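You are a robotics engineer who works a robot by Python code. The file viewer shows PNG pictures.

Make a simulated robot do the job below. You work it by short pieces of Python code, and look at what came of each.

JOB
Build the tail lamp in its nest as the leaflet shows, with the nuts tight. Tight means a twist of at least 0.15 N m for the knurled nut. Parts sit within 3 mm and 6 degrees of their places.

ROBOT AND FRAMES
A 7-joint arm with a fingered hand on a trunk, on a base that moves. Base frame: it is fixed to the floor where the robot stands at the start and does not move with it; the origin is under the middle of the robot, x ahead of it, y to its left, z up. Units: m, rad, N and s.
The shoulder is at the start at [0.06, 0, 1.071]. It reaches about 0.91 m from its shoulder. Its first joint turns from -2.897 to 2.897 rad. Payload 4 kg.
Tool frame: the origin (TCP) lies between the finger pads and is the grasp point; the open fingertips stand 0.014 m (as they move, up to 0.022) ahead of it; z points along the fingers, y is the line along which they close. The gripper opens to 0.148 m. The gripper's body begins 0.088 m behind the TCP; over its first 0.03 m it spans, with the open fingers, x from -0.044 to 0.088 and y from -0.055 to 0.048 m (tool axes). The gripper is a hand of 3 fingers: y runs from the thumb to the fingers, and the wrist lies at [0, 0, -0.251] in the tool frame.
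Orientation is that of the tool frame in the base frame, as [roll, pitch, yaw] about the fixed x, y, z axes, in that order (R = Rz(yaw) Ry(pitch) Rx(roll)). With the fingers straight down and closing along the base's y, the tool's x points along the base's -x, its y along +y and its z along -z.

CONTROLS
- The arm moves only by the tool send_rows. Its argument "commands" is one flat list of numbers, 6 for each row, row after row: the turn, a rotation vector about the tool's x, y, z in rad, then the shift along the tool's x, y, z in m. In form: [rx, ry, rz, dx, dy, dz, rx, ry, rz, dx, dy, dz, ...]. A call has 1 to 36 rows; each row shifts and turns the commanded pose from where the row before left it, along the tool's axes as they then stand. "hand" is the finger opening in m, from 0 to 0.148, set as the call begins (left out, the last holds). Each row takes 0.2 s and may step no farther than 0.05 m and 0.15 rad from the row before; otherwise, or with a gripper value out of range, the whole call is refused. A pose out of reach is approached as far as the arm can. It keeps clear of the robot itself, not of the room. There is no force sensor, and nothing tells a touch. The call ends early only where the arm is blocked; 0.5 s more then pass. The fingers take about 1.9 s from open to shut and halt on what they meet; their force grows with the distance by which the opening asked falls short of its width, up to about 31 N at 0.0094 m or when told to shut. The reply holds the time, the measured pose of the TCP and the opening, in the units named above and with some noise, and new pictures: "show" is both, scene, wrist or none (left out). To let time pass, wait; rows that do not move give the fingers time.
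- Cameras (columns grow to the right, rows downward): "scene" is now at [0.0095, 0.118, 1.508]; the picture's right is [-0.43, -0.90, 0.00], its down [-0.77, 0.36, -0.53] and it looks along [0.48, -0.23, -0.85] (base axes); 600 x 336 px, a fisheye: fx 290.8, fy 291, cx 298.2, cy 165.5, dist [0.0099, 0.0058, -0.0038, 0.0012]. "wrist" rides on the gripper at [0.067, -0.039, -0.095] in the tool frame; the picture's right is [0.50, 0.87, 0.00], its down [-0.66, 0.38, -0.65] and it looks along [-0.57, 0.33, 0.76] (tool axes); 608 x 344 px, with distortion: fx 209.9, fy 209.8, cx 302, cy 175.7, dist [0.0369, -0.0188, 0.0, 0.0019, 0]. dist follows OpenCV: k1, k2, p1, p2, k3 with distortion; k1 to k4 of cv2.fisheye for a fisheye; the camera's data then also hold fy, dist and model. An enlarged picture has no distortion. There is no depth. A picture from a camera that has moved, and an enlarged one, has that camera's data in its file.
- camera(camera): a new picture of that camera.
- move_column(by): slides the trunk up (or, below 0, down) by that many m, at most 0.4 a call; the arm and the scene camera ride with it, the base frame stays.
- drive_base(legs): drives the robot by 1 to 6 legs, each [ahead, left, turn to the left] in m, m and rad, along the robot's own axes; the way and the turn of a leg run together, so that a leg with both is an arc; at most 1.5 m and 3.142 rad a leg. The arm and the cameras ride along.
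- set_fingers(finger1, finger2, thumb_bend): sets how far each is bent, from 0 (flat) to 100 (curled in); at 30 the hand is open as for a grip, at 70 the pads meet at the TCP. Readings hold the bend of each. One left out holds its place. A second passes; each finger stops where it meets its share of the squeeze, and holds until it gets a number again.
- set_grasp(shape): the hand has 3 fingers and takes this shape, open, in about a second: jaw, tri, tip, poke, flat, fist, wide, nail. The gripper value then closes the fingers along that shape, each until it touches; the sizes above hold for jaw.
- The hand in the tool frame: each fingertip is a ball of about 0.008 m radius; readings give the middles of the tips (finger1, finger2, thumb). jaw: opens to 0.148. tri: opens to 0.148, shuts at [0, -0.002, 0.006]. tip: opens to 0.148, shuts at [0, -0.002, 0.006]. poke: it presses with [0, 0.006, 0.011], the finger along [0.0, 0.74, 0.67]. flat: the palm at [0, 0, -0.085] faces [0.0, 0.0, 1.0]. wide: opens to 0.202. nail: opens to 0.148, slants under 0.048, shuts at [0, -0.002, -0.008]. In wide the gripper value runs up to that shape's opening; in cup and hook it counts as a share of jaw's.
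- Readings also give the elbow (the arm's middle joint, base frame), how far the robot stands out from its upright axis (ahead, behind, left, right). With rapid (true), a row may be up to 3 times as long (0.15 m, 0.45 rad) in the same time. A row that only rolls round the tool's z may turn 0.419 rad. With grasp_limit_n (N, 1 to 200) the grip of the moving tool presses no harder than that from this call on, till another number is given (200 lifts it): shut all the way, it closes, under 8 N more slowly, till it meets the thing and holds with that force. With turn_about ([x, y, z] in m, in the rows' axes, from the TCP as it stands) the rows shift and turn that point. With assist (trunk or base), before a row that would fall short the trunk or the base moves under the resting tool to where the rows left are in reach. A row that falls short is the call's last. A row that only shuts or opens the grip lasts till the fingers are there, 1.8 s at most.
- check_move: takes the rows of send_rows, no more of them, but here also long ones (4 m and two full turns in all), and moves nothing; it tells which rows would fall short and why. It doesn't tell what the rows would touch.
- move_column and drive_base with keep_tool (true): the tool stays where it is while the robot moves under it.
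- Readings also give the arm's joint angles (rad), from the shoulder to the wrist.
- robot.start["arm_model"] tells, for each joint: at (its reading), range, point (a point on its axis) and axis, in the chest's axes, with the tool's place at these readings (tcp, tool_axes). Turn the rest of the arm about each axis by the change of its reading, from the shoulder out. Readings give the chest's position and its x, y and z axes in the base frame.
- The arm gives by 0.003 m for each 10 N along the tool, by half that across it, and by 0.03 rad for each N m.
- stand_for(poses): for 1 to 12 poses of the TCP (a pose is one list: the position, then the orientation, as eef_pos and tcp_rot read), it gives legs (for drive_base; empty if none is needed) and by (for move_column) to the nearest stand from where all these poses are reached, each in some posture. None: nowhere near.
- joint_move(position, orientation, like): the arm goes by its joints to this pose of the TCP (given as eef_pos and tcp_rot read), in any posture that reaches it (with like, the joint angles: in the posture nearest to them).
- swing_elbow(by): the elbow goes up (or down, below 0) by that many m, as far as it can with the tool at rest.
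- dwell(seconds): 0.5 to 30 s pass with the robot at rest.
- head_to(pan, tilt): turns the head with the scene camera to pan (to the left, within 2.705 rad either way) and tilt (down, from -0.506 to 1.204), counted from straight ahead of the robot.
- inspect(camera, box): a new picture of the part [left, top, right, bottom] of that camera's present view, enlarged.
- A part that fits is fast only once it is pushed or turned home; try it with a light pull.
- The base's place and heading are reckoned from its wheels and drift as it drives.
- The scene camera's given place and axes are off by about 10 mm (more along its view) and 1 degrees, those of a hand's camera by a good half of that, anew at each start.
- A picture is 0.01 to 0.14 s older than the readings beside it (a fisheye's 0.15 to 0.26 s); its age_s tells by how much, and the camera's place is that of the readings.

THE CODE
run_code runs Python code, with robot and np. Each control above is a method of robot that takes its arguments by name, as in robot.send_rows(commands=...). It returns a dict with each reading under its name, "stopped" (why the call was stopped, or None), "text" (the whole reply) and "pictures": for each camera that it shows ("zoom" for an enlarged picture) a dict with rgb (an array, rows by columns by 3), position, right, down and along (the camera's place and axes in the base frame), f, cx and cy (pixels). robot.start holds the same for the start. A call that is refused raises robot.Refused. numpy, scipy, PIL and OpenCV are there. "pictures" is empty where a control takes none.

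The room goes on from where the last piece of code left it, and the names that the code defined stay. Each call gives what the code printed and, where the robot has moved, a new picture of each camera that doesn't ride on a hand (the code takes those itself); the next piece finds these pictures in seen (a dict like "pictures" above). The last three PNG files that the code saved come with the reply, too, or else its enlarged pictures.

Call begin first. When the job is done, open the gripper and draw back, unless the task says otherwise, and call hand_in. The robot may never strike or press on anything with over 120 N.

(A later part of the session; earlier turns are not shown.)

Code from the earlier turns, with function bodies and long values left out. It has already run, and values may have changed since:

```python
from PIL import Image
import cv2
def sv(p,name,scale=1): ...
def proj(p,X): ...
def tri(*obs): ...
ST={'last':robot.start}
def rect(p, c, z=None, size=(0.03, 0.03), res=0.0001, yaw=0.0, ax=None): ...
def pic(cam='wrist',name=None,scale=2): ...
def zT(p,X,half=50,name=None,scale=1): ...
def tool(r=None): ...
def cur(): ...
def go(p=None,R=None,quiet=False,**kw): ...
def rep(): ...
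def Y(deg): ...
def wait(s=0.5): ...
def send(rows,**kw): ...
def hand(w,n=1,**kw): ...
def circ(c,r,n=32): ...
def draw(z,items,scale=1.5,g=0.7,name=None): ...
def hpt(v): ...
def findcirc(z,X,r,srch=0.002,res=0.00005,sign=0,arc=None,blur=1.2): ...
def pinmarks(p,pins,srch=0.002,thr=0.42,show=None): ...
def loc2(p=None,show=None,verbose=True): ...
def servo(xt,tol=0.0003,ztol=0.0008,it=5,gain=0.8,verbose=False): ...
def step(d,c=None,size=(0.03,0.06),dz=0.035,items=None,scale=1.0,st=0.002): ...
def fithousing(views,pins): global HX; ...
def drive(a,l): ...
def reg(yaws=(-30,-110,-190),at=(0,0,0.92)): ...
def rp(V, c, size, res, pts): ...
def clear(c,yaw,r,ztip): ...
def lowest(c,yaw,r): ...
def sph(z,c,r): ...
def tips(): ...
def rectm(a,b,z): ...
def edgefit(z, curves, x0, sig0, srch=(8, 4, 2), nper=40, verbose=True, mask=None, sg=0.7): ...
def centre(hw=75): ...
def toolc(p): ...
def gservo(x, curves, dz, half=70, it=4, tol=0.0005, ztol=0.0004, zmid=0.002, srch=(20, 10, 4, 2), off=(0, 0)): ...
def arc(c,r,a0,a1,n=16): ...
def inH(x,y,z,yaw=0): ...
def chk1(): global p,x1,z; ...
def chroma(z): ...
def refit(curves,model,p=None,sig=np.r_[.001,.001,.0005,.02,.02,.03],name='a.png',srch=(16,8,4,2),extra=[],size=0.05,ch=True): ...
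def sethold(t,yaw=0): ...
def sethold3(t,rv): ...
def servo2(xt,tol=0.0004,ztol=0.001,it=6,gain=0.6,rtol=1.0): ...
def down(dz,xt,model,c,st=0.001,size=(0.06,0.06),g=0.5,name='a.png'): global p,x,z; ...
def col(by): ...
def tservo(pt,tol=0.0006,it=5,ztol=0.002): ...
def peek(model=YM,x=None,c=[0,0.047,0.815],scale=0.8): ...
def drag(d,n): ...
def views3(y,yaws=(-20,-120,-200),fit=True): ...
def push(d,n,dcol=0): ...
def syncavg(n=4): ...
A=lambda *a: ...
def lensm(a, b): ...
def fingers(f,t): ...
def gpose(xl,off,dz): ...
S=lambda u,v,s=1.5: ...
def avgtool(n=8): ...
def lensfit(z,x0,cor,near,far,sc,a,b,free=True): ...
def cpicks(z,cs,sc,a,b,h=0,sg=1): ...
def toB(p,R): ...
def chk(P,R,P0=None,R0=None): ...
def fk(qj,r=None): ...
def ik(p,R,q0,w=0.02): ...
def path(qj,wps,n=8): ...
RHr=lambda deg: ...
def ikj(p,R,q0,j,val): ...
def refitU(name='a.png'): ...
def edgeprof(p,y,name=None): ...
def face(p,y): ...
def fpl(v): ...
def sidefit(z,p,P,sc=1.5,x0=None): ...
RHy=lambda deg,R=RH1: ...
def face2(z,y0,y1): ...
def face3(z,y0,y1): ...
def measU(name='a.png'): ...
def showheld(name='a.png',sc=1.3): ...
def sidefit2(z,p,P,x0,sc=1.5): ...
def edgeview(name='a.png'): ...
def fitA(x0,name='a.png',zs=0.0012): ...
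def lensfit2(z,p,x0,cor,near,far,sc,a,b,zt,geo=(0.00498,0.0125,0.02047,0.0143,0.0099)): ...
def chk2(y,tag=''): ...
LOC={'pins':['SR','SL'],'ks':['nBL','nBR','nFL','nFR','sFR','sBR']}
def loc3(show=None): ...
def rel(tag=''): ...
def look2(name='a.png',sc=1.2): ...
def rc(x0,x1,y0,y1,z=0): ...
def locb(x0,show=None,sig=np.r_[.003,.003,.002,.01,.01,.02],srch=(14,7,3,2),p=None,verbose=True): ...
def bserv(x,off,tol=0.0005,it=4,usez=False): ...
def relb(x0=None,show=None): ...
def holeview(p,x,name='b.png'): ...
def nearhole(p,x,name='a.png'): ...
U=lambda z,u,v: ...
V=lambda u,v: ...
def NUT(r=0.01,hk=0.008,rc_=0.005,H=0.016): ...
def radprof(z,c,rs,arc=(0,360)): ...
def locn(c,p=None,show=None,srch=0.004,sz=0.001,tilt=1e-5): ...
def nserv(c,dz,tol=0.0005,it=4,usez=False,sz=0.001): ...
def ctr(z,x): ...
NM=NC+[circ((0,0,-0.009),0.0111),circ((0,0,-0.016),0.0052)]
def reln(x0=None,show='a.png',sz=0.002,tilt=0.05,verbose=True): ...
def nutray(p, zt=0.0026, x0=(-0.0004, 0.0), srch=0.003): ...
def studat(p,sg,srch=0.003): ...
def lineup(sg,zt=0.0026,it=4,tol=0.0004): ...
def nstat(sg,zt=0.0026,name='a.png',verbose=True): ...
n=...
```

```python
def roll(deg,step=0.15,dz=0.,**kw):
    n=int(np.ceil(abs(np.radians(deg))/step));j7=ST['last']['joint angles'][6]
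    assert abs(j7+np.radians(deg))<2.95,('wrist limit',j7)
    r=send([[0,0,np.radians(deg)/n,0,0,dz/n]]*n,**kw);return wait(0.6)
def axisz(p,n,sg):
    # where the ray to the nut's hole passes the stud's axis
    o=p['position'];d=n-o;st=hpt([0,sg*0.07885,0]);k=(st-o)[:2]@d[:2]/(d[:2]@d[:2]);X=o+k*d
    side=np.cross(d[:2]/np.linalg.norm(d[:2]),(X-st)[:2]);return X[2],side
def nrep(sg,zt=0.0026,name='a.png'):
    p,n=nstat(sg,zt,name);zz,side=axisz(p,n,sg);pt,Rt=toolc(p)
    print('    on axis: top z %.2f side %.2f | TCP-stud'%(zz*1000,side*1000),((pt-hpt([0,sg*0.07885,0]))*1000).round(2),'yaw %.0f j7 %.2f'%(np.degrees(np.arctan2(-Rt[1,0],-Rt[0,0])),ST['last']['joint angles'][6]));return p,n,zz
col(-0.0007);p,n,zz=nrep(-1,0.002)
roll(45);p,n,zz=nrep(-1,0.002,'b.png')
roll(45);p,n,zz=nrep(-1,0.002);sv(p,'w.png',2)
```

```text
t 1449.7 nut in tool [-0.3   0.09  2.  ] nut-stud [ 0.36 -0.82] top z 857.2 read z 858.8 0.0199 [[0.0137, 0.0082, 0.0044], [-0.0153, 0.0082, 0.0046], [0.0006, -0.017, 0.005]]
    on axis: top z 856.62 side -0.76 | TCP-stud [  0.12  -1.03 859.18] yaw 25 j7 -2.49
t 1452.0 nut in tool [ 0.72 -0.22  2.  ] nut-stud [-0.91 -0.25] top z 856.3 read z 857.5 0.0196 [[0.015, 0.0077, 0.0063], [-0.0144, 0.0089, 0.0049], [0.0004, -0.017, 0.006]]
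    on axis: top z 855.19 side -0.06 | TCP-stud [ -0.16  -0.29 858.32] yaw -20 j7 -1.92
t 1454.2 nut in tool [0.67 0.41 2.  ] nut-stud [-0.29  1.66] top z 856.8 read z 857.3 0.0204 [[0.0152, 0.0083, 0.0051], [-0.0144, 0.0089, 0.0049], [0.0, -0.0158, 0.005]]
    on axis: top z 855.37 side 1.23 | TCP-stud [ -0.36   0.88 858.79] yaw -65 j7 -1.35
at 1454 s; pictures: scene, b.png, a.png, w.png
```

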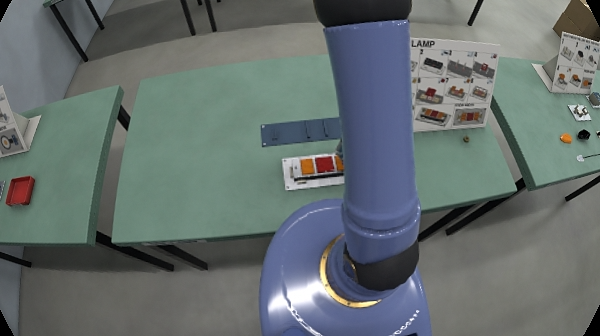

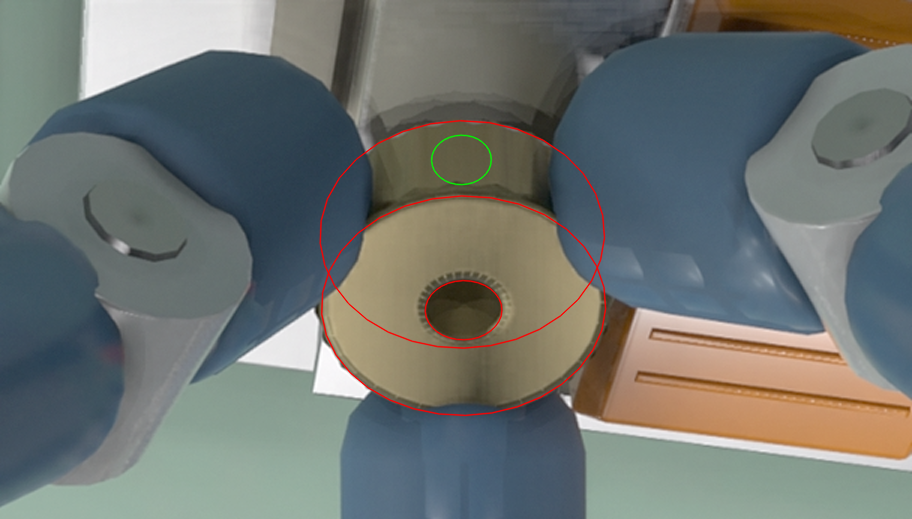

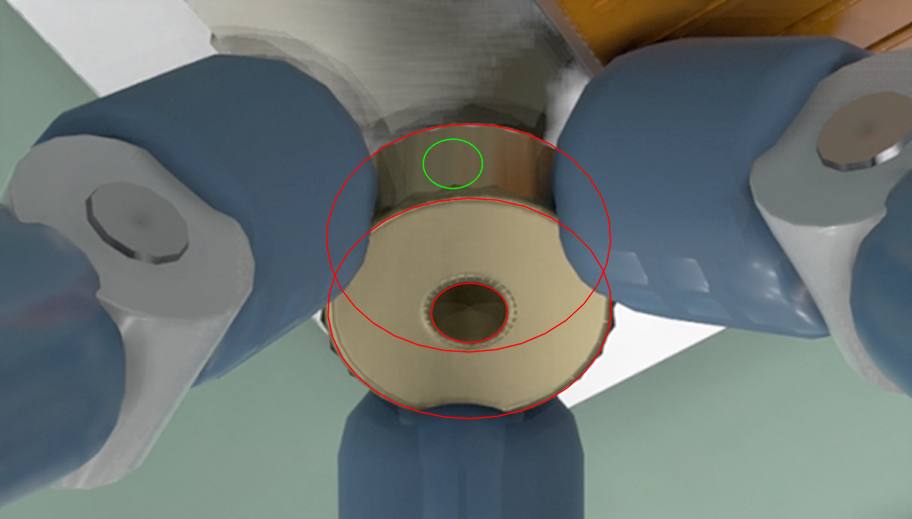

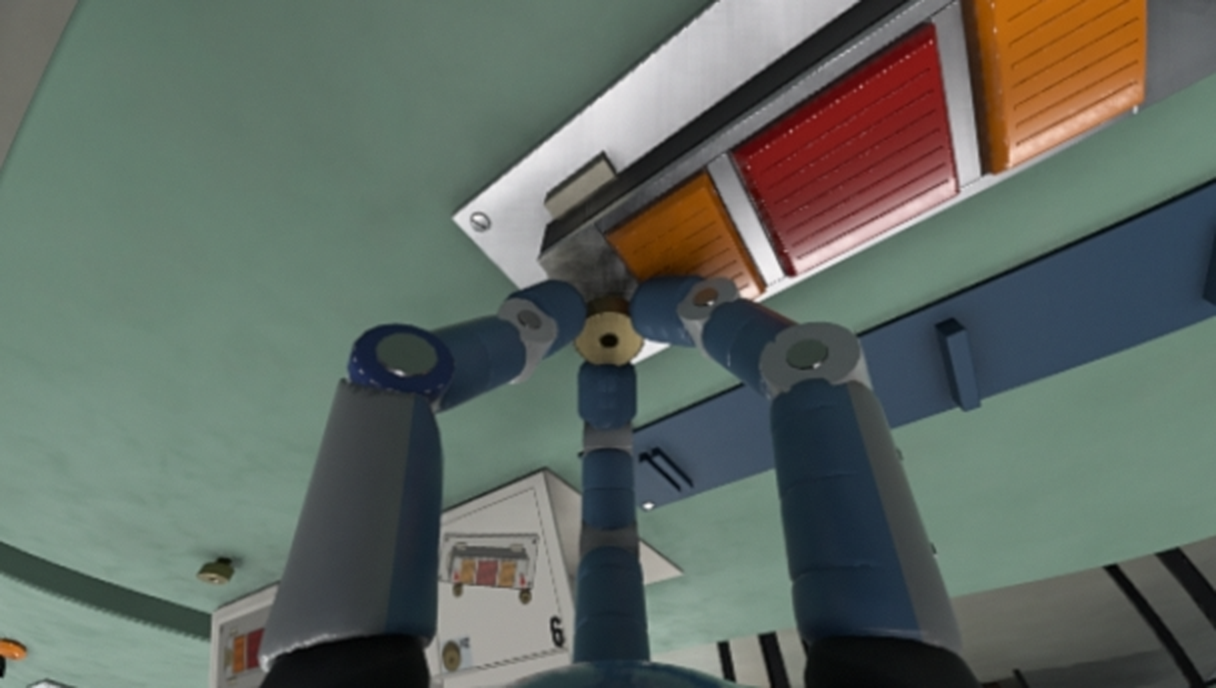

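```python
for i in range(4):
    roll(45);p,n,zz=nrep(-1,0.003,'a.png' if i%2 else 'b.png')
sv(p,'w.png',2);print(ST['last']['joint angles'])
```

```text
no marks
t 1456.5 nut in tool [0.29 0.52 3.  ] nut-stud [0.61 1.29] top z 854.4 read z 857.0 0.0188 [[0.0147, 0.0081, 0.0058], [-0.0139, 0.0089, 0.0048], [0.0004, -0.0167, 0.0059]]
    on axis: top z 853.00 side 0.85 | TCP-stud [  0.04   1.19 857.41] yaw -110 j7 -0.74
t 1458.6 nut in tool [0.41 0.55 3.  ] nut-stud [0.75 0.9 ] top z 856.2 read z 858.9 0.0196 [[0.0147, 0.0081, 0.0058], [-0.0158, 0.0084, 0.0044], [0.0004, -0.0167, 0.0059]]
    on axis: top z 854.76 side 0.13 | TCP-stud [  0.13   1.22 859.18] yaw -155 j7 -0.08
t 1460.9 nut in tool [0.18 0.54 3.  ] nut-stud [1.62 0.2 ] top z 856.4 read z 859.1 0.0202 [[0.014, 0.0078, 0.0058], [-0.0142, 0.0076, 0.0047], [-0.0002, -0.0171, 0.0047]]
    on axis: top z 854.38 side 0.12 | TCP-stud [  1.63   0.77 859.36] yaw 160 j7 0.61
t 1463.2 nut in tool [0.05 0.97 3.  ] nut-stud [ 1.78 -0.7 ] top z 856.0 read z 857.4 0.0202 [[0.014, 0.0078, 0.0058], [-0.0146, 0.0082, 0.0051], [-0.0001, -0.0151, 0.0048]]
    on axis: top z 853.79 side -0.40 | TCP-stud [  2.64  -0.25 859.04] yaw 115 j7 1.36
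[-0.723, 0.846, -1.112, 2.395, 1.269, 0.78, 1.358]
at 1463 s; pictures: scene, b.png, a.png, w.png
```

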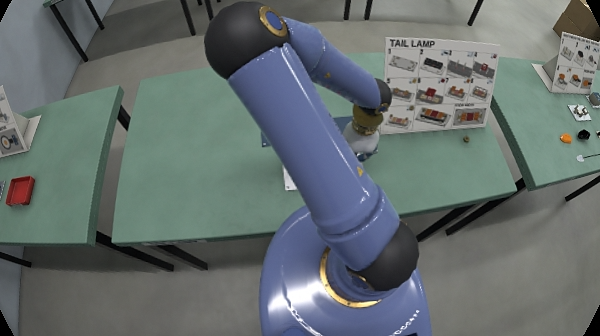

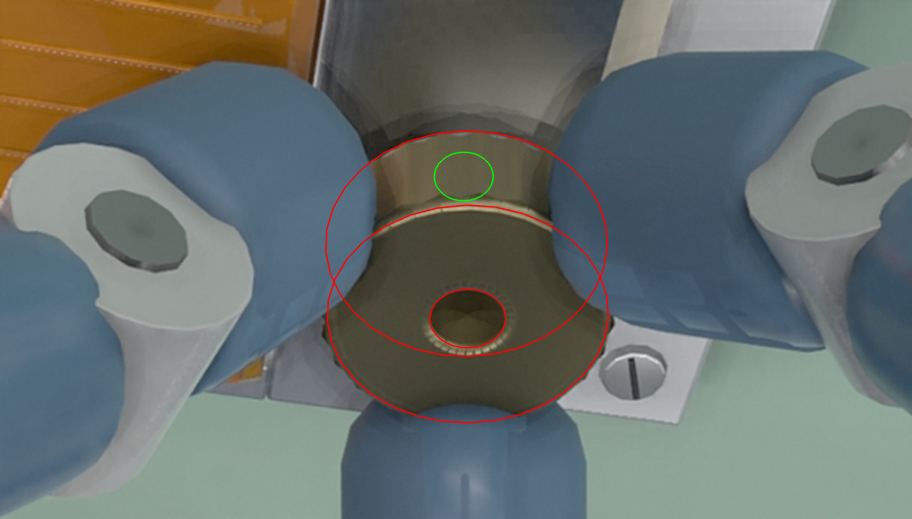

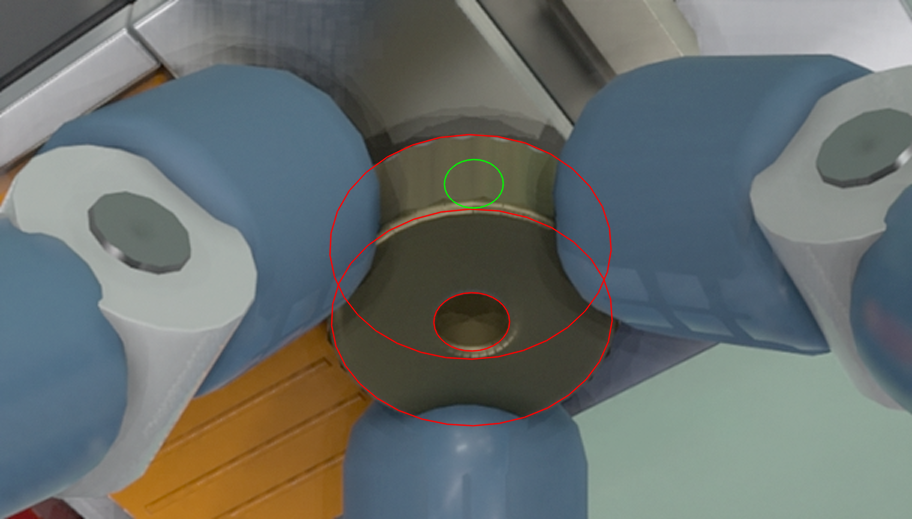

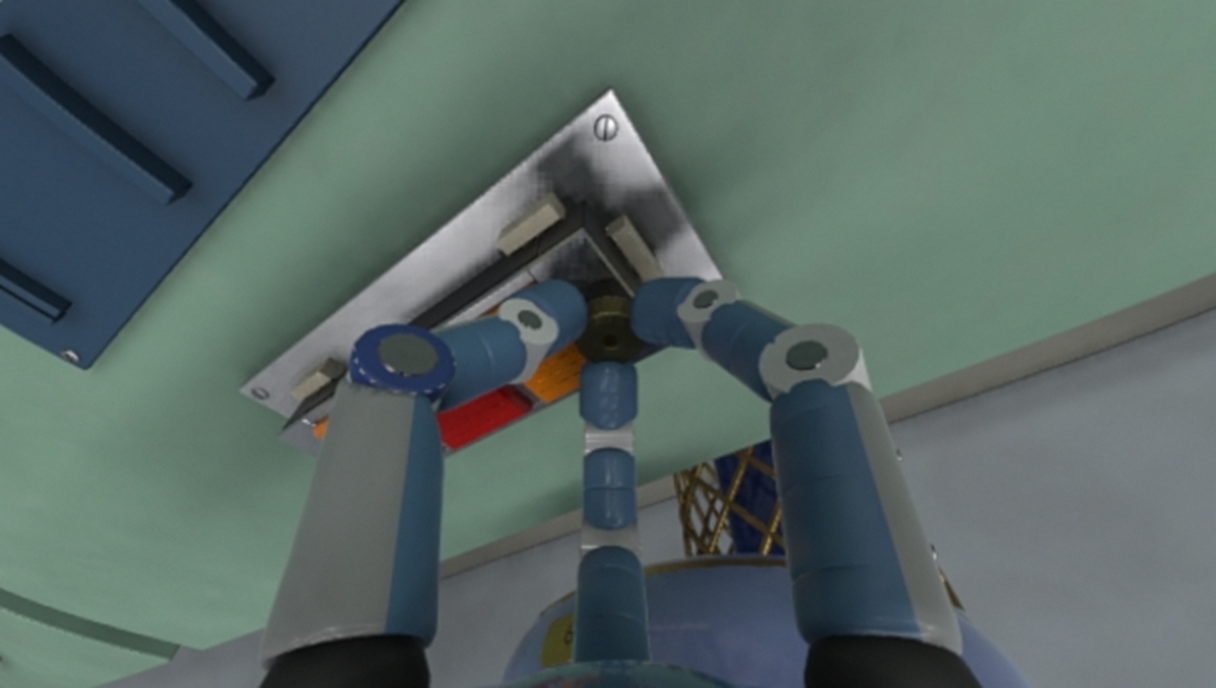

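```python
go(cur()[0]+[-0.0015,0,0],quiet=True);wait(0.6);p,n,zz=nrep(-1,0.004,None)
hand(0.034,n=3);wait(0.5)
def nobs(sg,z0,name=None,srch=0.004):
    LOC['pins']=[];p=loc2(verbose=False);c=hpt([0,sg*0.07885,z0]);z=zT(p,c-[0,0,0.006],55)
    c1,s,im=findcirc(z,c-[0,0,0.0004],0.00285,srch=srch,res=0.00006,sign=1)
    n=c1+[0,0,0.0004];zz,side=axisz(p,n,sg);pt,Rt=toolc(p)
    print('obs top z %.2f side %.2f score %.2f'%(zz*1000,side*1000,s),'TCP-stud',((pt-hpt([0,sg*0.07885,0]))*1000).round(2),'yaw %.0f'%np.degrees(np.arctan2(-Rt[1,0],-Rt[0,0])),'j7',ST['last']['joint angles'][6])
    if name: draw(z,[(NM[:3],np.r_[n,0,0,0],(255,0,0))],scale=1.5,name=name)
    return (z,*proj(z,c1)[0])
o=[nobs(-1,0.854,'a.png')]
col(0.008)
for i in range(3):
    roll(-90,step=0.25);o.append(nobs(-1,0.854,'b.png' if i==1 else 'c.png'))
X,e=tri(*o);print((X+[0,0,0.0004])*1000,e*1000)
```

```text
t 1464.4 nut in tool [-0.49  0.76  4.  ] nut-stud [ 0.44 -0.41] top z 855.0 read z 858.7 0.0195 [[0.014, 0.0078, 0.0058], [-0.0146, 0.0082, 0.0051], [0.0002, -0.0164, 0.0063]]
    on axis: top z 854.27 side 0.09 | TCP-stud [  1.35  -0.53 858.98] yaw 115 j7 1.35
obs top z 853.42 side 0.61 score 0.60 TCP-stud [  1.07  -1.47 859.67] yaw 115 j7 1.354
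obs top z 854.26 side 0.34 score 0.80 TCP-stud [  0.19   1.3  867.14] yaw -155 j7 -0.086
obs top z 853.82 side -0.30 score 0.83 TCP-stud [ -1.55   0.18 866.63] yaw -65 j7 -1.37
obs top z 854.24 side 0.13 score 0.73 TCP-stud [ -1.06  -1.45 867.09] yaw 25 j7 -2.468
[ -0.6264 -79.3475 853.9259] [0.398  0.2203 0.1643 0.49  ]
at 1475 s; pictures: scene, a.png, b.png, c.png
```

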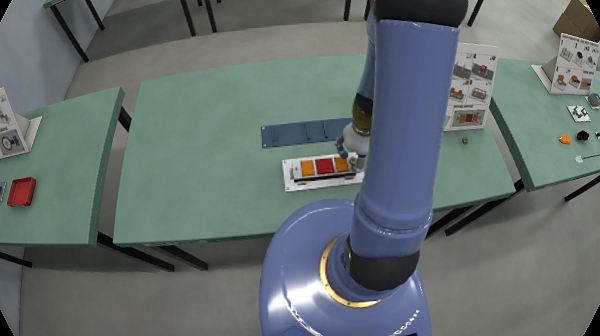

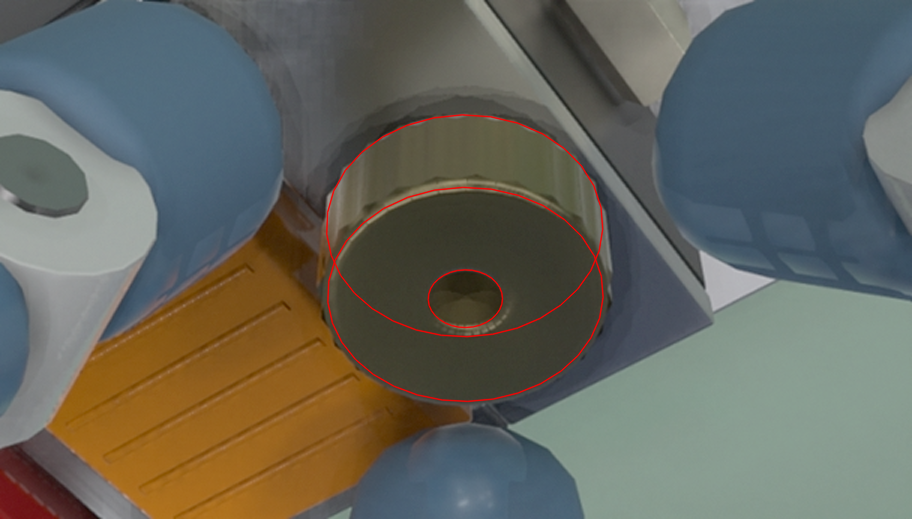

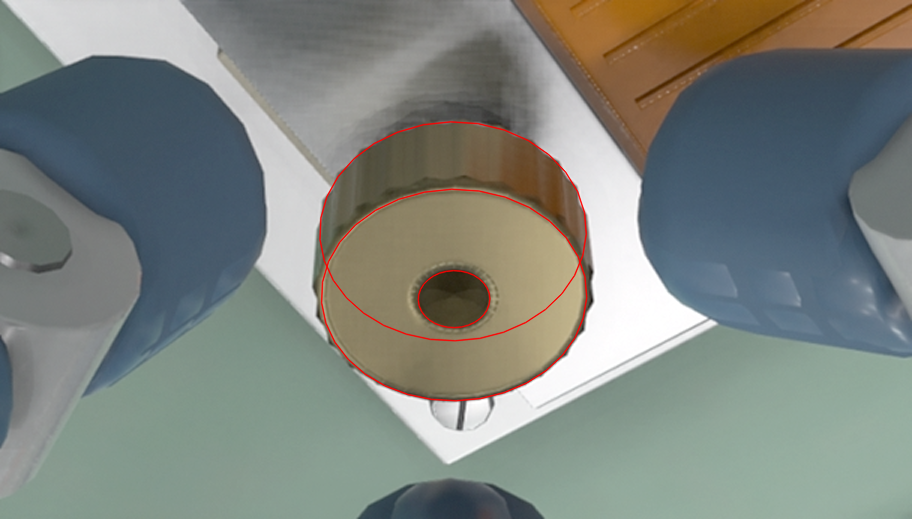

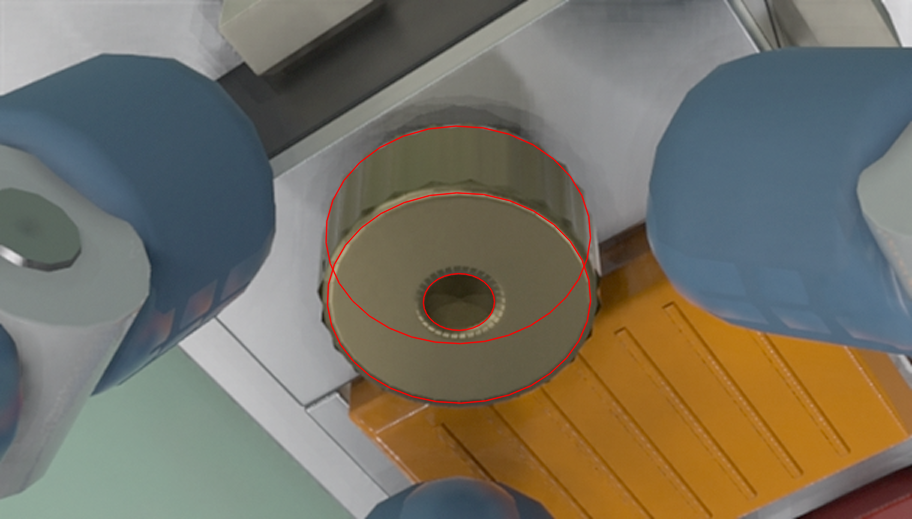

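```python
AX=np.array([-0.0012,0.0009,0])
def axpos(sg,p=None):
    LOC['pins']=[];p=p or loc2(verbose=False);pt,Rt=toolc(p);return pt+Rt@AX-hpt([0,sg*0.07885,0])
def axserv(sg,off=(0,0),tol=0.0006,it=3):
    for i in range(it+1):
        a=axpos(sg);d=np.r_[np.array(off)-a[:2],0];print(' axis-stud',(a*1000).round(2))
        if np.linalg.norm(d)<tol or i==it: break
        go(cur()[0]+d*0.65,quiet=True);wait(0.6)
    return a
def teeth(z,n,name=None):
    # phase of the 24 teeth on the near side, in the tool's frame
    im=rect(z,n-[0,0,0.0009],size=(0.027,0.027),res=0.00005)
    return im
a=axserv(-1)
col(0.8582-a[2]);a=axpos(-1);print(a,tool()[0])
for w in (0.025,0.018): hand(w,n=3,grasp_limit_n=8);wait(0.5)
p,n,zz=nrep(-1,0.004,'c.png')
for i in range(3):
    roll(45);p,n,zz=nrep(-1,0.004,'a.png' if i%2 else 'b.png')
```

```text
axis-stud [ -0.35  -0.13 867.09]
[-0.0005  0.0001  0.8591] [-0.0011 -0.0801  0.8585]
t 1479.9 nut in tool [-0.86  0.71  4.  ] nut-stud [-0.07 -0.16] top z 854.4 read z 858.6 0.02 [[0.0146, 0.0074, 0.0045], [-0.0142, 0.0074, 0.0054], [0.0005, -0.0167, 0.0046]]
    on axis: top z 854.24 side -0.03 | TCP-stud [ -0.56  -1.16 858.44] yaw 25 j7 -2.50
t 1482.3 nut in tool [-1.47  1.12  4.  ] nut-stud [-0.14  0.03] top z 854.3 read z 857.7 0.0209 [[0.0146, 0.0074, 0.0045], [-0.0142, 0.0074, 0.0054], [0.0005, -0.0167, 0.0046]]
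    on axis: top z 854.13 side 0.06 | TCP-stud [ -1.9   -0.52 858.29] yaw -20 j7 -1.93
t 1484.7 nut in tool [-0.57  1.46  4.  ] nut-stud [ 0.2  -0.44] top z 853.4 read z 858.5 0.0216 [[0.0152, 0.0087, 0.0051], [-0.0142, 0.0074, 0.0054], [0.0005, -0.0167, 0.0046]]
    on axis: top z 853.93 side -0.26 | TCP-stud [ -1.36  -0.56 857.43] yaw -65 j7 -1.38
no marks
t 1486.9 nut in tool [-0.57  1.74  3.99] nut-stud [ 0.17 -0.88] top z 853.1 read z 858.0 0.0217 [[0.0152, 0.0087, 0.0051], [-0.0142, 0.0074, 0.0054], [0.0, -0.0167, 0.0053]]
    on axis: top z 854.14 side -0.01 | TCP-stud [ -1.26   0.25 857.06] yaw -110 j7 -0.75
at 1487 s; pictures: scene, c.png, a.png, b.png
```

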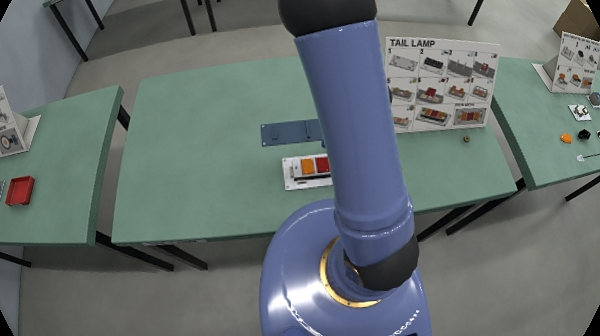

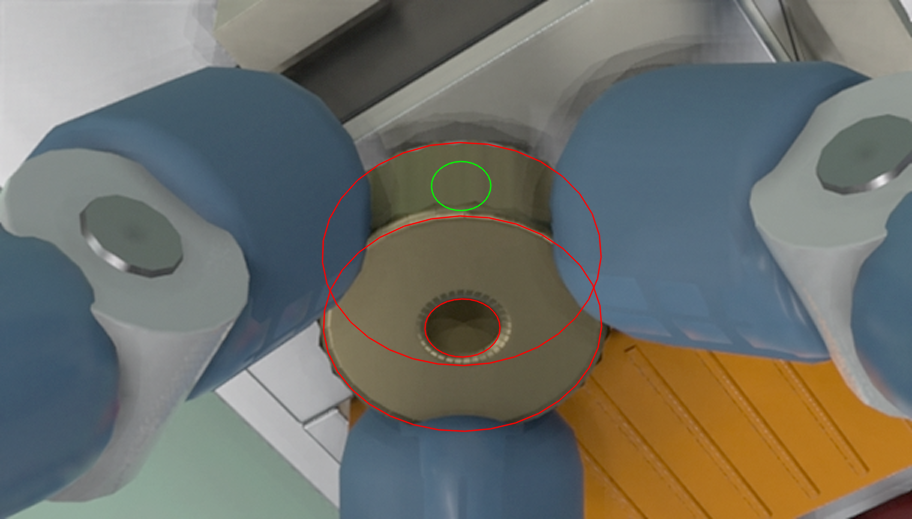

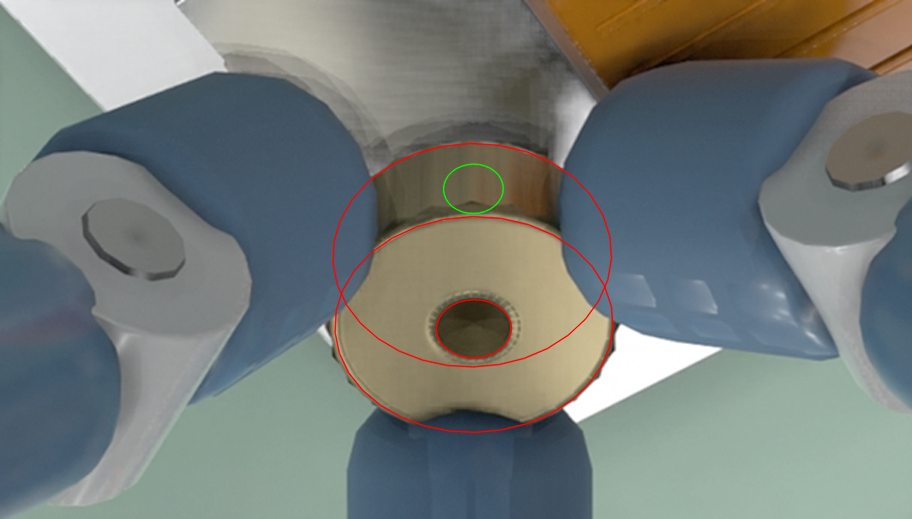

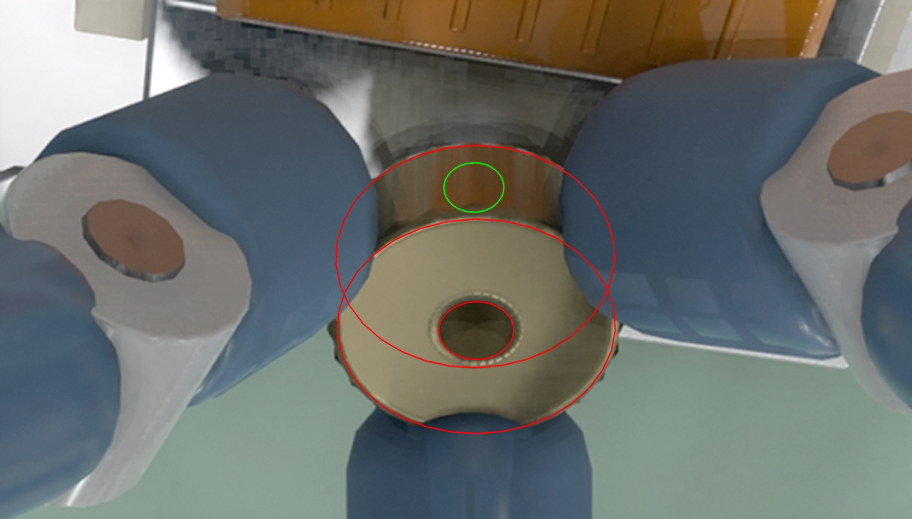

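```python
def unwrap(p,n,name=None,half=50,h0=0.0005,h1=-0.004):
    # the knurl's near side, unrolled; angles counted from the camera's side
    z=zT(p,n-[0,0,0.003],50);o=p['position']-n;a0=np.arctan2(o[1],o[0]);a=a0+np.radians(np.arange(-half,half+.01,0.125));hs=np.arange(h0,h1,-0.000025)
    P=np.stack([n[0]+0.011*np.cos(a)[None]+0*hs[:,None],n[1]+0.011*np.sin(a)[None]+0*hs[:,None],n[2]+hs[:,None]+0*a[None]],2)
    uv=proj(z,P.reshape(-1,3)).reshape(len(hs),len(a),2).astype(np.float32)
    im=cv2.remap(z['rgb'],uv[...,0],uv[...,1],cv2.INTER_CUBIC).astype(np.float32);im=np.clip(im/np.percentile(im,98)*255,0,255).astype(np.uint8).copy()
    for k in range(-3,4): cv2.line(im,(int((half+15*k)*8),0),(int((half+15*k)*8),10),(255,0,0),1)
    return im
ims=[unwrap(p,n)]
for d in (7.5,4,-0.0,33.5):
    if d: roll(d)
    p,n,zz=nrep(-1,0.004,None);ims.append(unwrap(p,n))
Image.fromarray(np.vstack(ims)).save('a.png')
```

```text
no marks
t 1487.9 nut in tool [-0.72  1.5   4.  ] nut-stud [-0.26  0.8 ] top z 853.0 read z 858.1 0.0199 [[0.014, 0.009, 0.0046], [-0.0142, 0.0074, 0.0054], [0.0002, -0.0173, 0.0054]]
    on axis: top z 852.02 side -0.20 | TCP-stud [ -1.25   2.13 857.  ] yaw -117 j7 -0.64
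no marks
t 1489.1 nut in tool [-0.84  1.47  3.99] nut-stud [-0.16  0.89] top z 852.3 read z 857.9 0.0221 [[0.0156, 0.0088, 0.0042], [-0.0142, 0.0074, 0.0054], [0.0005, -0.0176, 0.0054]]
    on axis: top z 851.18 side -0.16 | TCP-stud [ -0.97   2.37 856.25] yaw -121 j7 -0.58
no marks
t 1489.1 nut in tool [-0.84  1.46  3.99] nut-stud [-0.17  0.9 ] top z 852.3 read z 857.9 0.0221 [[0.0156, 0.0088, 0.0042], [-0.0142, 0.0074, 0.0054], [0.0005, -0.0176, 0.0054]]
    on axis: top z 851.17 side -0.17 | TCP-stud [ -0.97   2.37 856.25] yaw -121 j7 -0.58
t 1491.0 nut in tool [-0.69  1.55  4.  ] nut-stud [0.16 0.13] top z 853.9 read z 856.6 0.0205 [[0.015, 0.0083, 0.0052], [-0.0142, 0.0074, 0.0054], [-0.0003, -0.0153, 0.0057]]
    on axis: top z 853.63 side 0.06 | TCP-stud [  0.13   1.83 857.87] yaw -155 j7 -0.08
at 1491 s; pictures: scene, a.png
```

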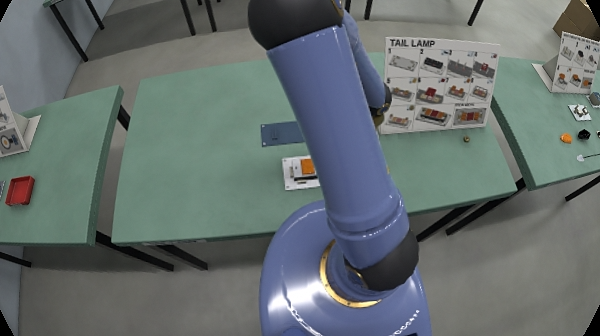

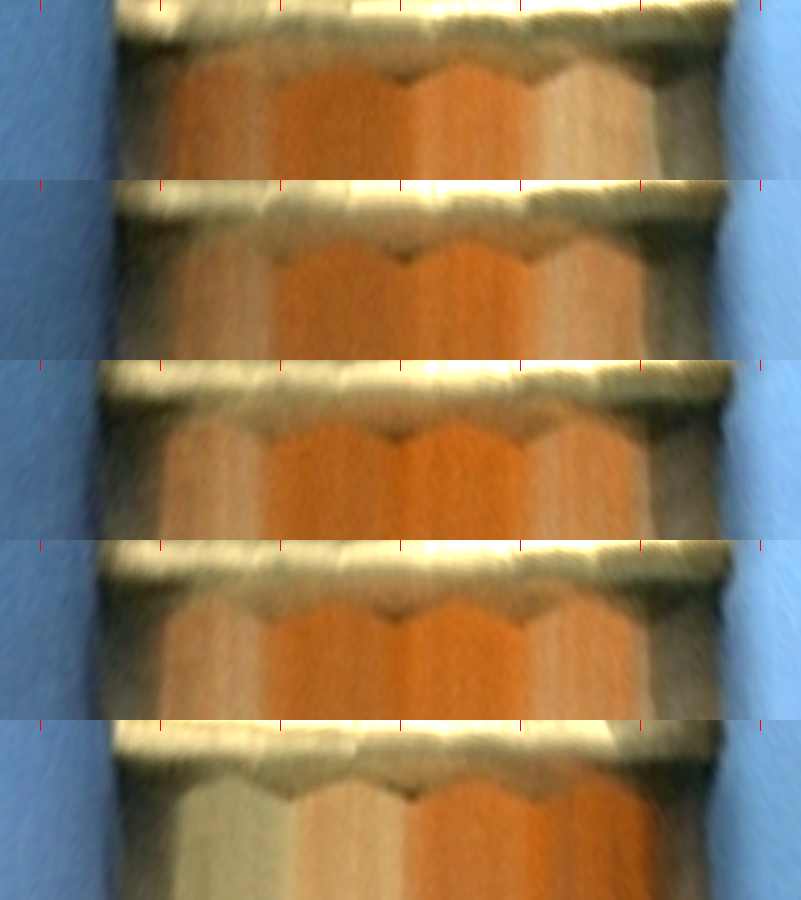

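```python
ims=[]
for d in (52.5,67.5):
    roll(d);p,n,zz=nrep(-1,0.004,None);ims.append(unwrap(p,n))
def windback(sg,z0,deg=300,up=0.006):
    hand(0.034,n=3);wait(0.5);o=[nobs(sg,z0)]
    col(up)
    for d in (120,100,deg-220):
        roll(-d,step=0.25);o.append(nobs(sg,z0,'b.png'))
    X,e=tri(*o);X=X+[0,0,0.0004];print('NUT TOP',(X*1000).round(2),(e*1000).round(2));return X
Image.fromarray(np.vstack(ims)).save('a.png')
X=windback(-1,0.8535)
```

```text
t 1493.4 nut in tool [-0.41  1.21  4.  ] nut-stud [ 0.31 -0.1 ] top z 853.9 read z 856.5 0.0205 [[0.015, 0.0083, 0.0052], [-0.0142, 0.0074, 0.0054], [0.0005, -0.0164, 0.0049]]
    on axis: top z 853.58 side 0.12 | TCP-stud [  1.24   0.79 857.94] yaw 152 j7 0.74
no marks
t 1495.9 nut in tool [-0.87  0.94  4.  ] nut-stud [-1.23 -0.71] top z 852.5 read z 857.2 0.0211 [[0.0133, 0.0082, 0.005], [-0.0142, 0.0074, 0.0054], [0.0005, -0.0164, 0.0049]]
    on axis: top z 852.43 side 1.41 | TCP-stud [ -0.37  -1.66 856.55] yaw 85 j7 1.84
obs top z 853.55 side 0.10 score 0.59 TCP-stud [  0.28  -0.5  856.55] yaw 85 j7 1.84
obs top z 853.38 side 0.16 score 0.75 TCP-stud [  0.08   1.03 862.99] yaw -155 j7 -0.11
obs top z 852.91 side 0.29 score 0.82 TCP-stud [ -0.81   0.77 862.47] yaw -55 j7 -1.531
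obs top z 853.62 side 0.01 score 0.71 TCP-stud [ -0.81  -1.17 862.69] yaw 25 j7 -2.489
NUT TOP [ -0.58 -78.91 853.35] [0.16 0.26 0.28 0.11]
at 1507 s; pictures: scene, a.png, b.png
```

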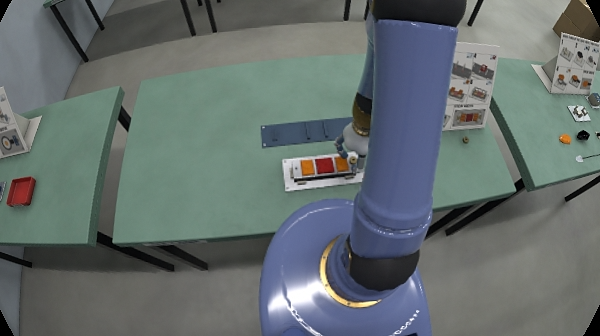

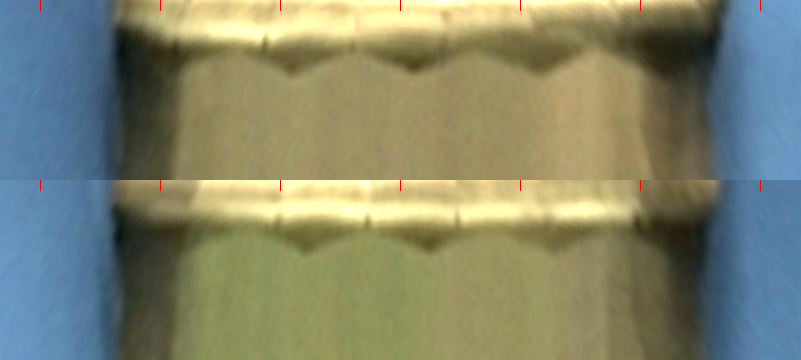

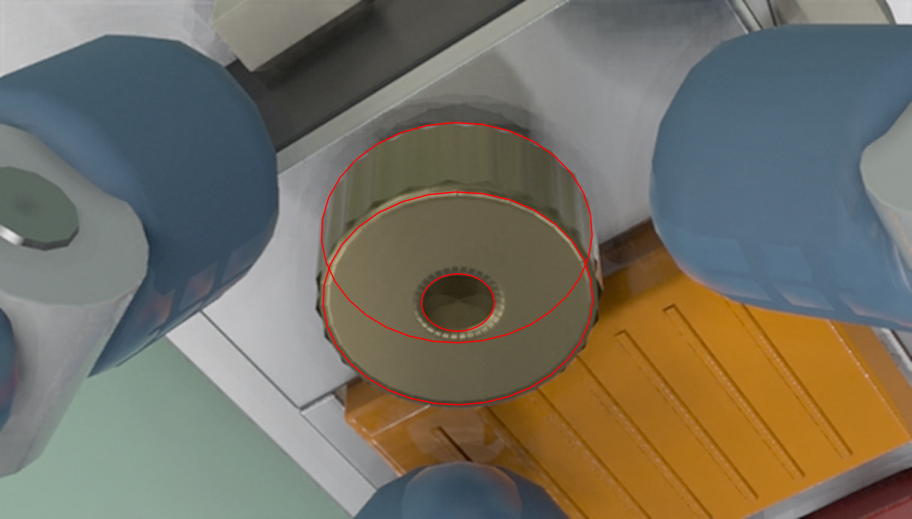

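```python
def nq(sg,zt=0.004):
    p=pic();z,n,s=nutray(p,zt);pt,Rt=toolc(p);r=ST['last']
    print('  yaw %.0f'%np.degrees(np.arctan2(-Rt[1,0],-Rt[0,0])),'nut in tool',(Rt.T@(n-pt)*1000).round(1),'z %.1f'%(tool()[0][2]*1000),r['gripper_width'],(np.array(r['fingertips'])*1000).round(1).tolist());return p,n
def stroke(sg,ztcp=0.8577,steps=(52.5,67.5,52.5,67.5,60),F=8,z0=0.853,zt=0.004,off=(0,0)):
    a=axserv(sg,off);col(ztcp-a[2])
    for w in (0.025,0.018): hand(w,n=3,grasp_limit_n=F);wait(0.5)
    p,n=nq(sg,zt);ims=[unwrap(p,n)]
    for d in steps:
        roll(d);p,n=nq(sg,zt);ims.append(unwrap(p,n))
    X=windback(sg,z0,deg=sum(steps));return np.vstack(ims),X
i1,X=stroke(-1);i2,X=stroke(-1,z0=0.852,zt=0.0047)
Image.fromarray(np.hstack([i1,i2])).save('a.png')
```

```text
axis-stud [ -0.1    0.15 862.68]
  yaw 25 nut in tool [-1.7  0.1  4. ] z 857.6 0.022 [[13.3, 9.0, 5.2], [-13.4, 7.8, 4.7], [0.4, -16.7, 6.2]]
  yaw -27 nut in tool [-1.3 -0.   4. ] z 856.9 0.0217 [[14.3, 7.8, 5.1], [-13.4, 7.8, 4.7], [0.4, -16.7, 6.2]]
  yaw -95 nut in tool [-1.3 -0.4  4. ] z 856.5 0.0219 [[12.3, 8.2, 5.1], [-14.5, 6.7, 4.9], [0.4, -16.7, 6.2]]
  yaw -148 nut in tool [-1.  -0.6  4. ] z 856.5 0.0216 [[14.1, 7.2, 4.9], [-14.5, 6.7, 4.9], [0.4, -16.7, 6.2]]
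  yaw 145 nut in tool [-0.7 -0.9  4. ] z 858.0 0.0219 [[14.1, 7.2, 4.9], [-13.7, 7.0, 5.2], [0.5, -18.2, 4.9]]
  yaw 85 nut in tool [-0.9 -0.9  4. ] z 857.7 0.0205 [[14.1, 7.2, 4.9], [-13.7, 7.0, 5.2], [-0.2, -17.5, 5.3]]
no marks
obs top z 850.17 side -0.80 score 0.60 TCP-stud [  1.16  -2.64 856.57] yaw 85 j7 1.834
obs top z 852.28 side 1.18 score 0.74 TCP-stud [  0.53  -0.09 863.37] yaw -155 j7 -0.115
obs top z 853.93 side 0.31 score 0.81 TCP-stud [ -0.62  -0.62 864.31] yaw -55 j7 -1.515
obs top z 853.44 side -1.01 score 0.73 TCP-stud [ -0.6   -2.24 863.22] yaw 25 j7 -2.532
NUT TOP [  0.65 -79.48 852.29] [0.66 0.26 0.21 0.51]
 axis-stud [  0.11  -0.91 863.22]
 axis-stud [  0.16  -0.92 863.23]
 axis-stud [ -0.25  -0.18 865.  ]
  yaw 25 nut in tool [-1.8  0.9  4.7] z 855.4 0.0234 [[13.7, 8.1, 4.0], [-13.7, 7.9, 4.5], [-0.5, -17.7, 4.4]]
  yaw -27 nut in tool [-1.6  1.2  4.7] z 855.3 0.0236 [[13.5, 8.1, 4.3], [-14.3, 7.7, 4.0], [-0.5, -17.7, 4.4]]
  yaw -95 nut in tool [-1.6  1.8  4.7] z 854.6 0.0233 [[13.6, 8.2, 4.9], [-14.3, 7.7, 4.0], [-0.5, -17.7, 4.4]]
  yaw -148 nut in tool [-1.5  1.7  4.7] z 855.1 0.0242 [[13.4, 7.5, 3.8], [-13.7, 7.7, 3.9], [-0.5, -17.7, 4.4]]
  yaw 145 nut in tool [-1.4  0.9  4.7] z 855.9 0.024 [[14.7, 7.8, 4.1], [-13.7, 7.7, 3.9], [-0.5, -17.7, 4.4]]
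  yaw 85 nut in tool [-1.   0.7  4.7] z 855.2 0.0232 [[14.7, 8.3, 5.4], [-13.7, 7.7, 3.9], [-0.5, -17.7, 4.4]]
obs top z 852.64 side -0.56 score 0.65 TCP-stud [  0.85  -0.32 857.73] yaw 85 j7 1.85
obs top z 851.75 side 0.02 score 0.71 TCP-stud [  0.18   0.72 862.2 ] yaw -155 j7 -0.106
obs top z 852.01 side 0.57 score 0.79 TCP-stud [ -1.92   1.04 862.85] yaw -55 j7 -1.548
obs top z 852.88 side 0.36 score 0.71 TCP-stud [ -1.15  -0.72 862.67] yaw 25 j7 -2.524
NUT TOP [ -0.39 -78.52 852.22] [0.17 0.22 0.09 0.21]
at 1564 s; pictures: scene, b.png, a.png
```

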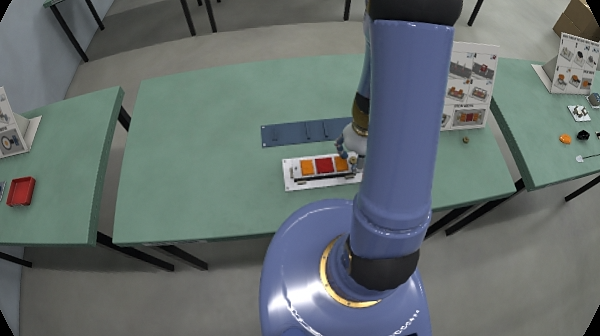

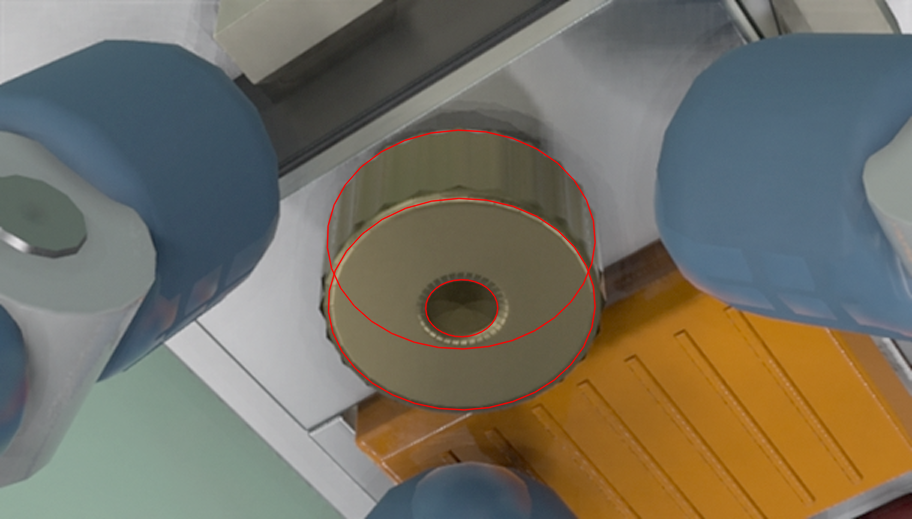

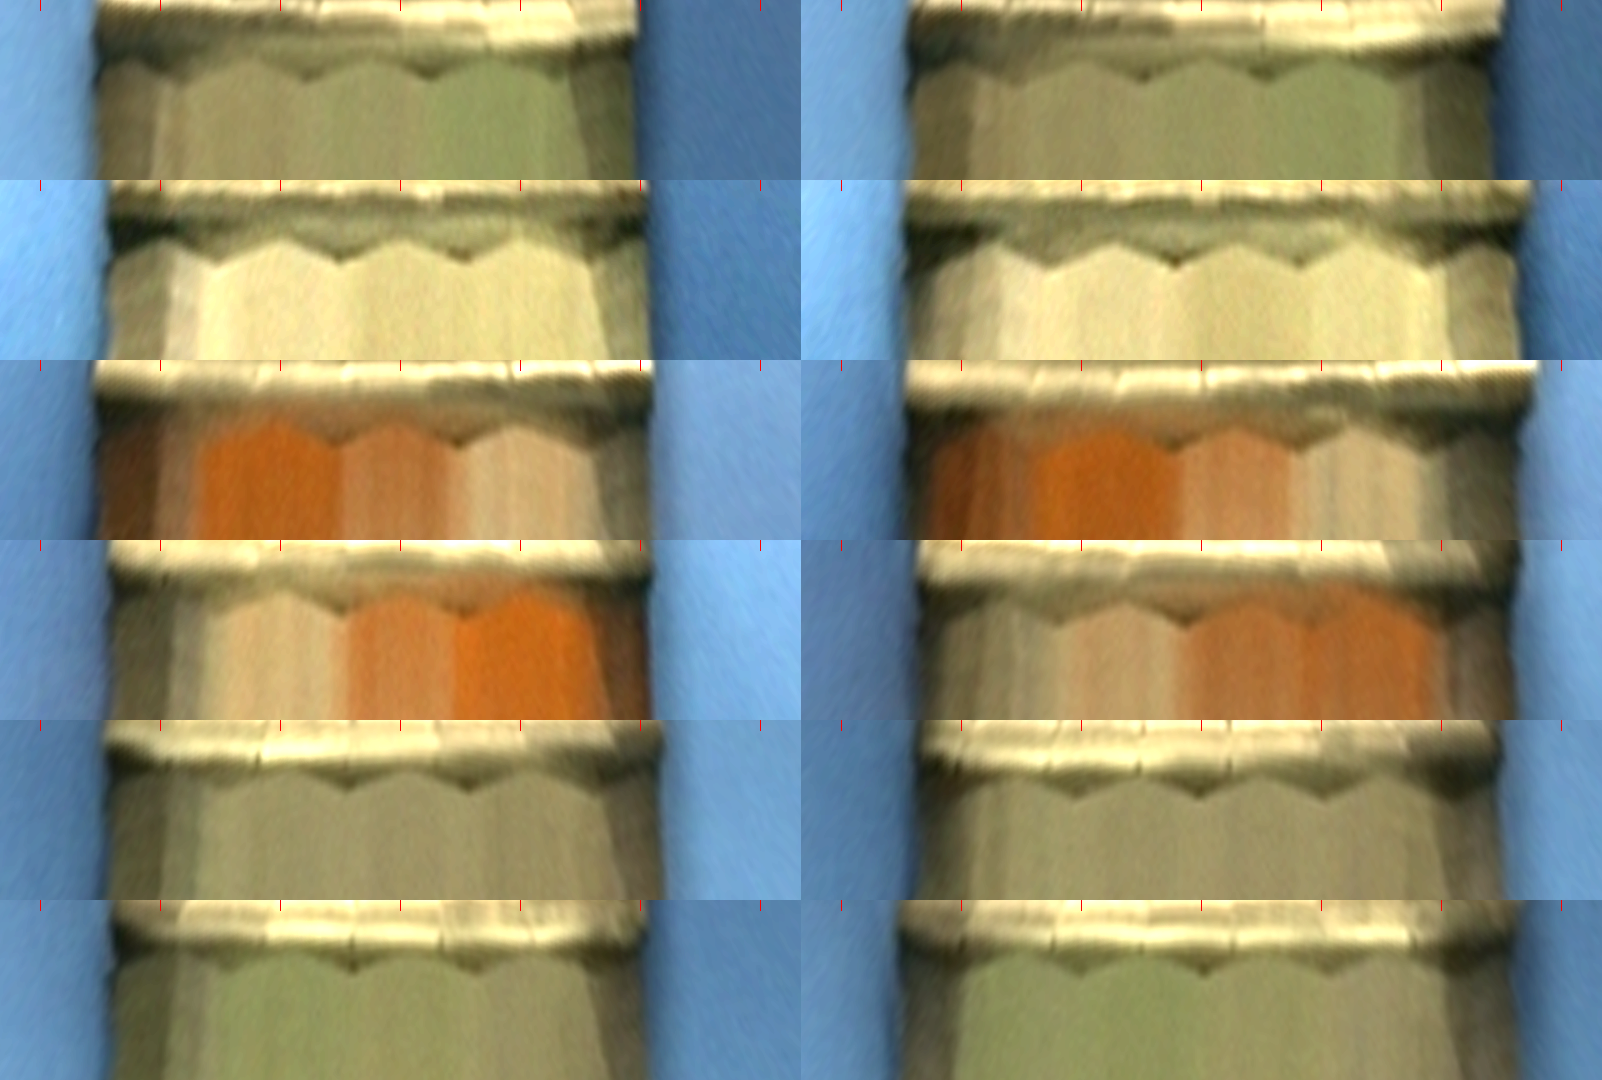

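```python
i1,X=stroke(-1,ztcp=0.8568,z0=0.8515,zt=0.005)
Image.fromarray(i1).save('a.png')
```

```text
axis-stud [ -0.44   0.6  862.67]
 axis-stud [  0.24  -0.06 862.17]
  yaw 25 nut in tool [-2.3  1.   5. ] z 855.9 0.0237 [[14.1, 8.0, 4.1], [-15.4, 9.0, 4.6], [-0.4, -16.8, 4.0]]
  yaw -28 nut in tool [-1.8  1.4  5. ] z 855.9 0.023 [[14.1, 8.0, 4.1], [-13.9, 8.7, 3.6], [-0.4, -16.8, 4.0]]
  yaw -95 nut in tool [-1.8  0.5  5. ] z 855.9 0.0233 [[14.1, 8.0, 4.1], [-13.0, 7.9, 4.1], [0.0, -15.5, 5.5]]
  yaw -148 nut in tool [-1.8  0.3  5. ] z 855.8 0.0231 [[14.1, 8.0, 4.1], [-13.0, 7.9, 4.1], [0.5, -17.5, 5.5]]
  yaw 145 nut in tool [-1.7  0.4  5. ] z 856.0 0.0225 [[14.1, 8.0, 4.1], [-13.0, 7.9, 4.1], [-0.5, -16.3, 5.7]]
  yaw 85 nut in tool [-1.5  0.3  5. ] z 856.0 0.0225 [[14.3, 7.1, 4.3], [-13.5, 8.8, 3.6], [-0.2, -17.0, 4.5]]
obs top z 851.12 side -0.72 score 0.55 TCP-stud [  1.11  -1.06 855.7 ] yaw 85 j7 1.833
obs top z 850.69 side 1.02 score 0.78 TCP-stud [  1.29   0.91 862.7 ] yaw -155 j7 -0.12
obs top z 852.65 side 0.58 score 0.80 TCP-stud [ -0.57   0.42 862.4 ] yaw -55 j7 -1.545
obs top z 852.27 side -0.81 score 0.69 TCP-stud [  1.16  -2.61 863.19] yaw 25 j7 -2.56
NUT TOP [  0.44 -79.01 851.52] [0.22 0.2  0.14 0.02]
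at 1593 s; pictures: scene, b.png, a.png
```

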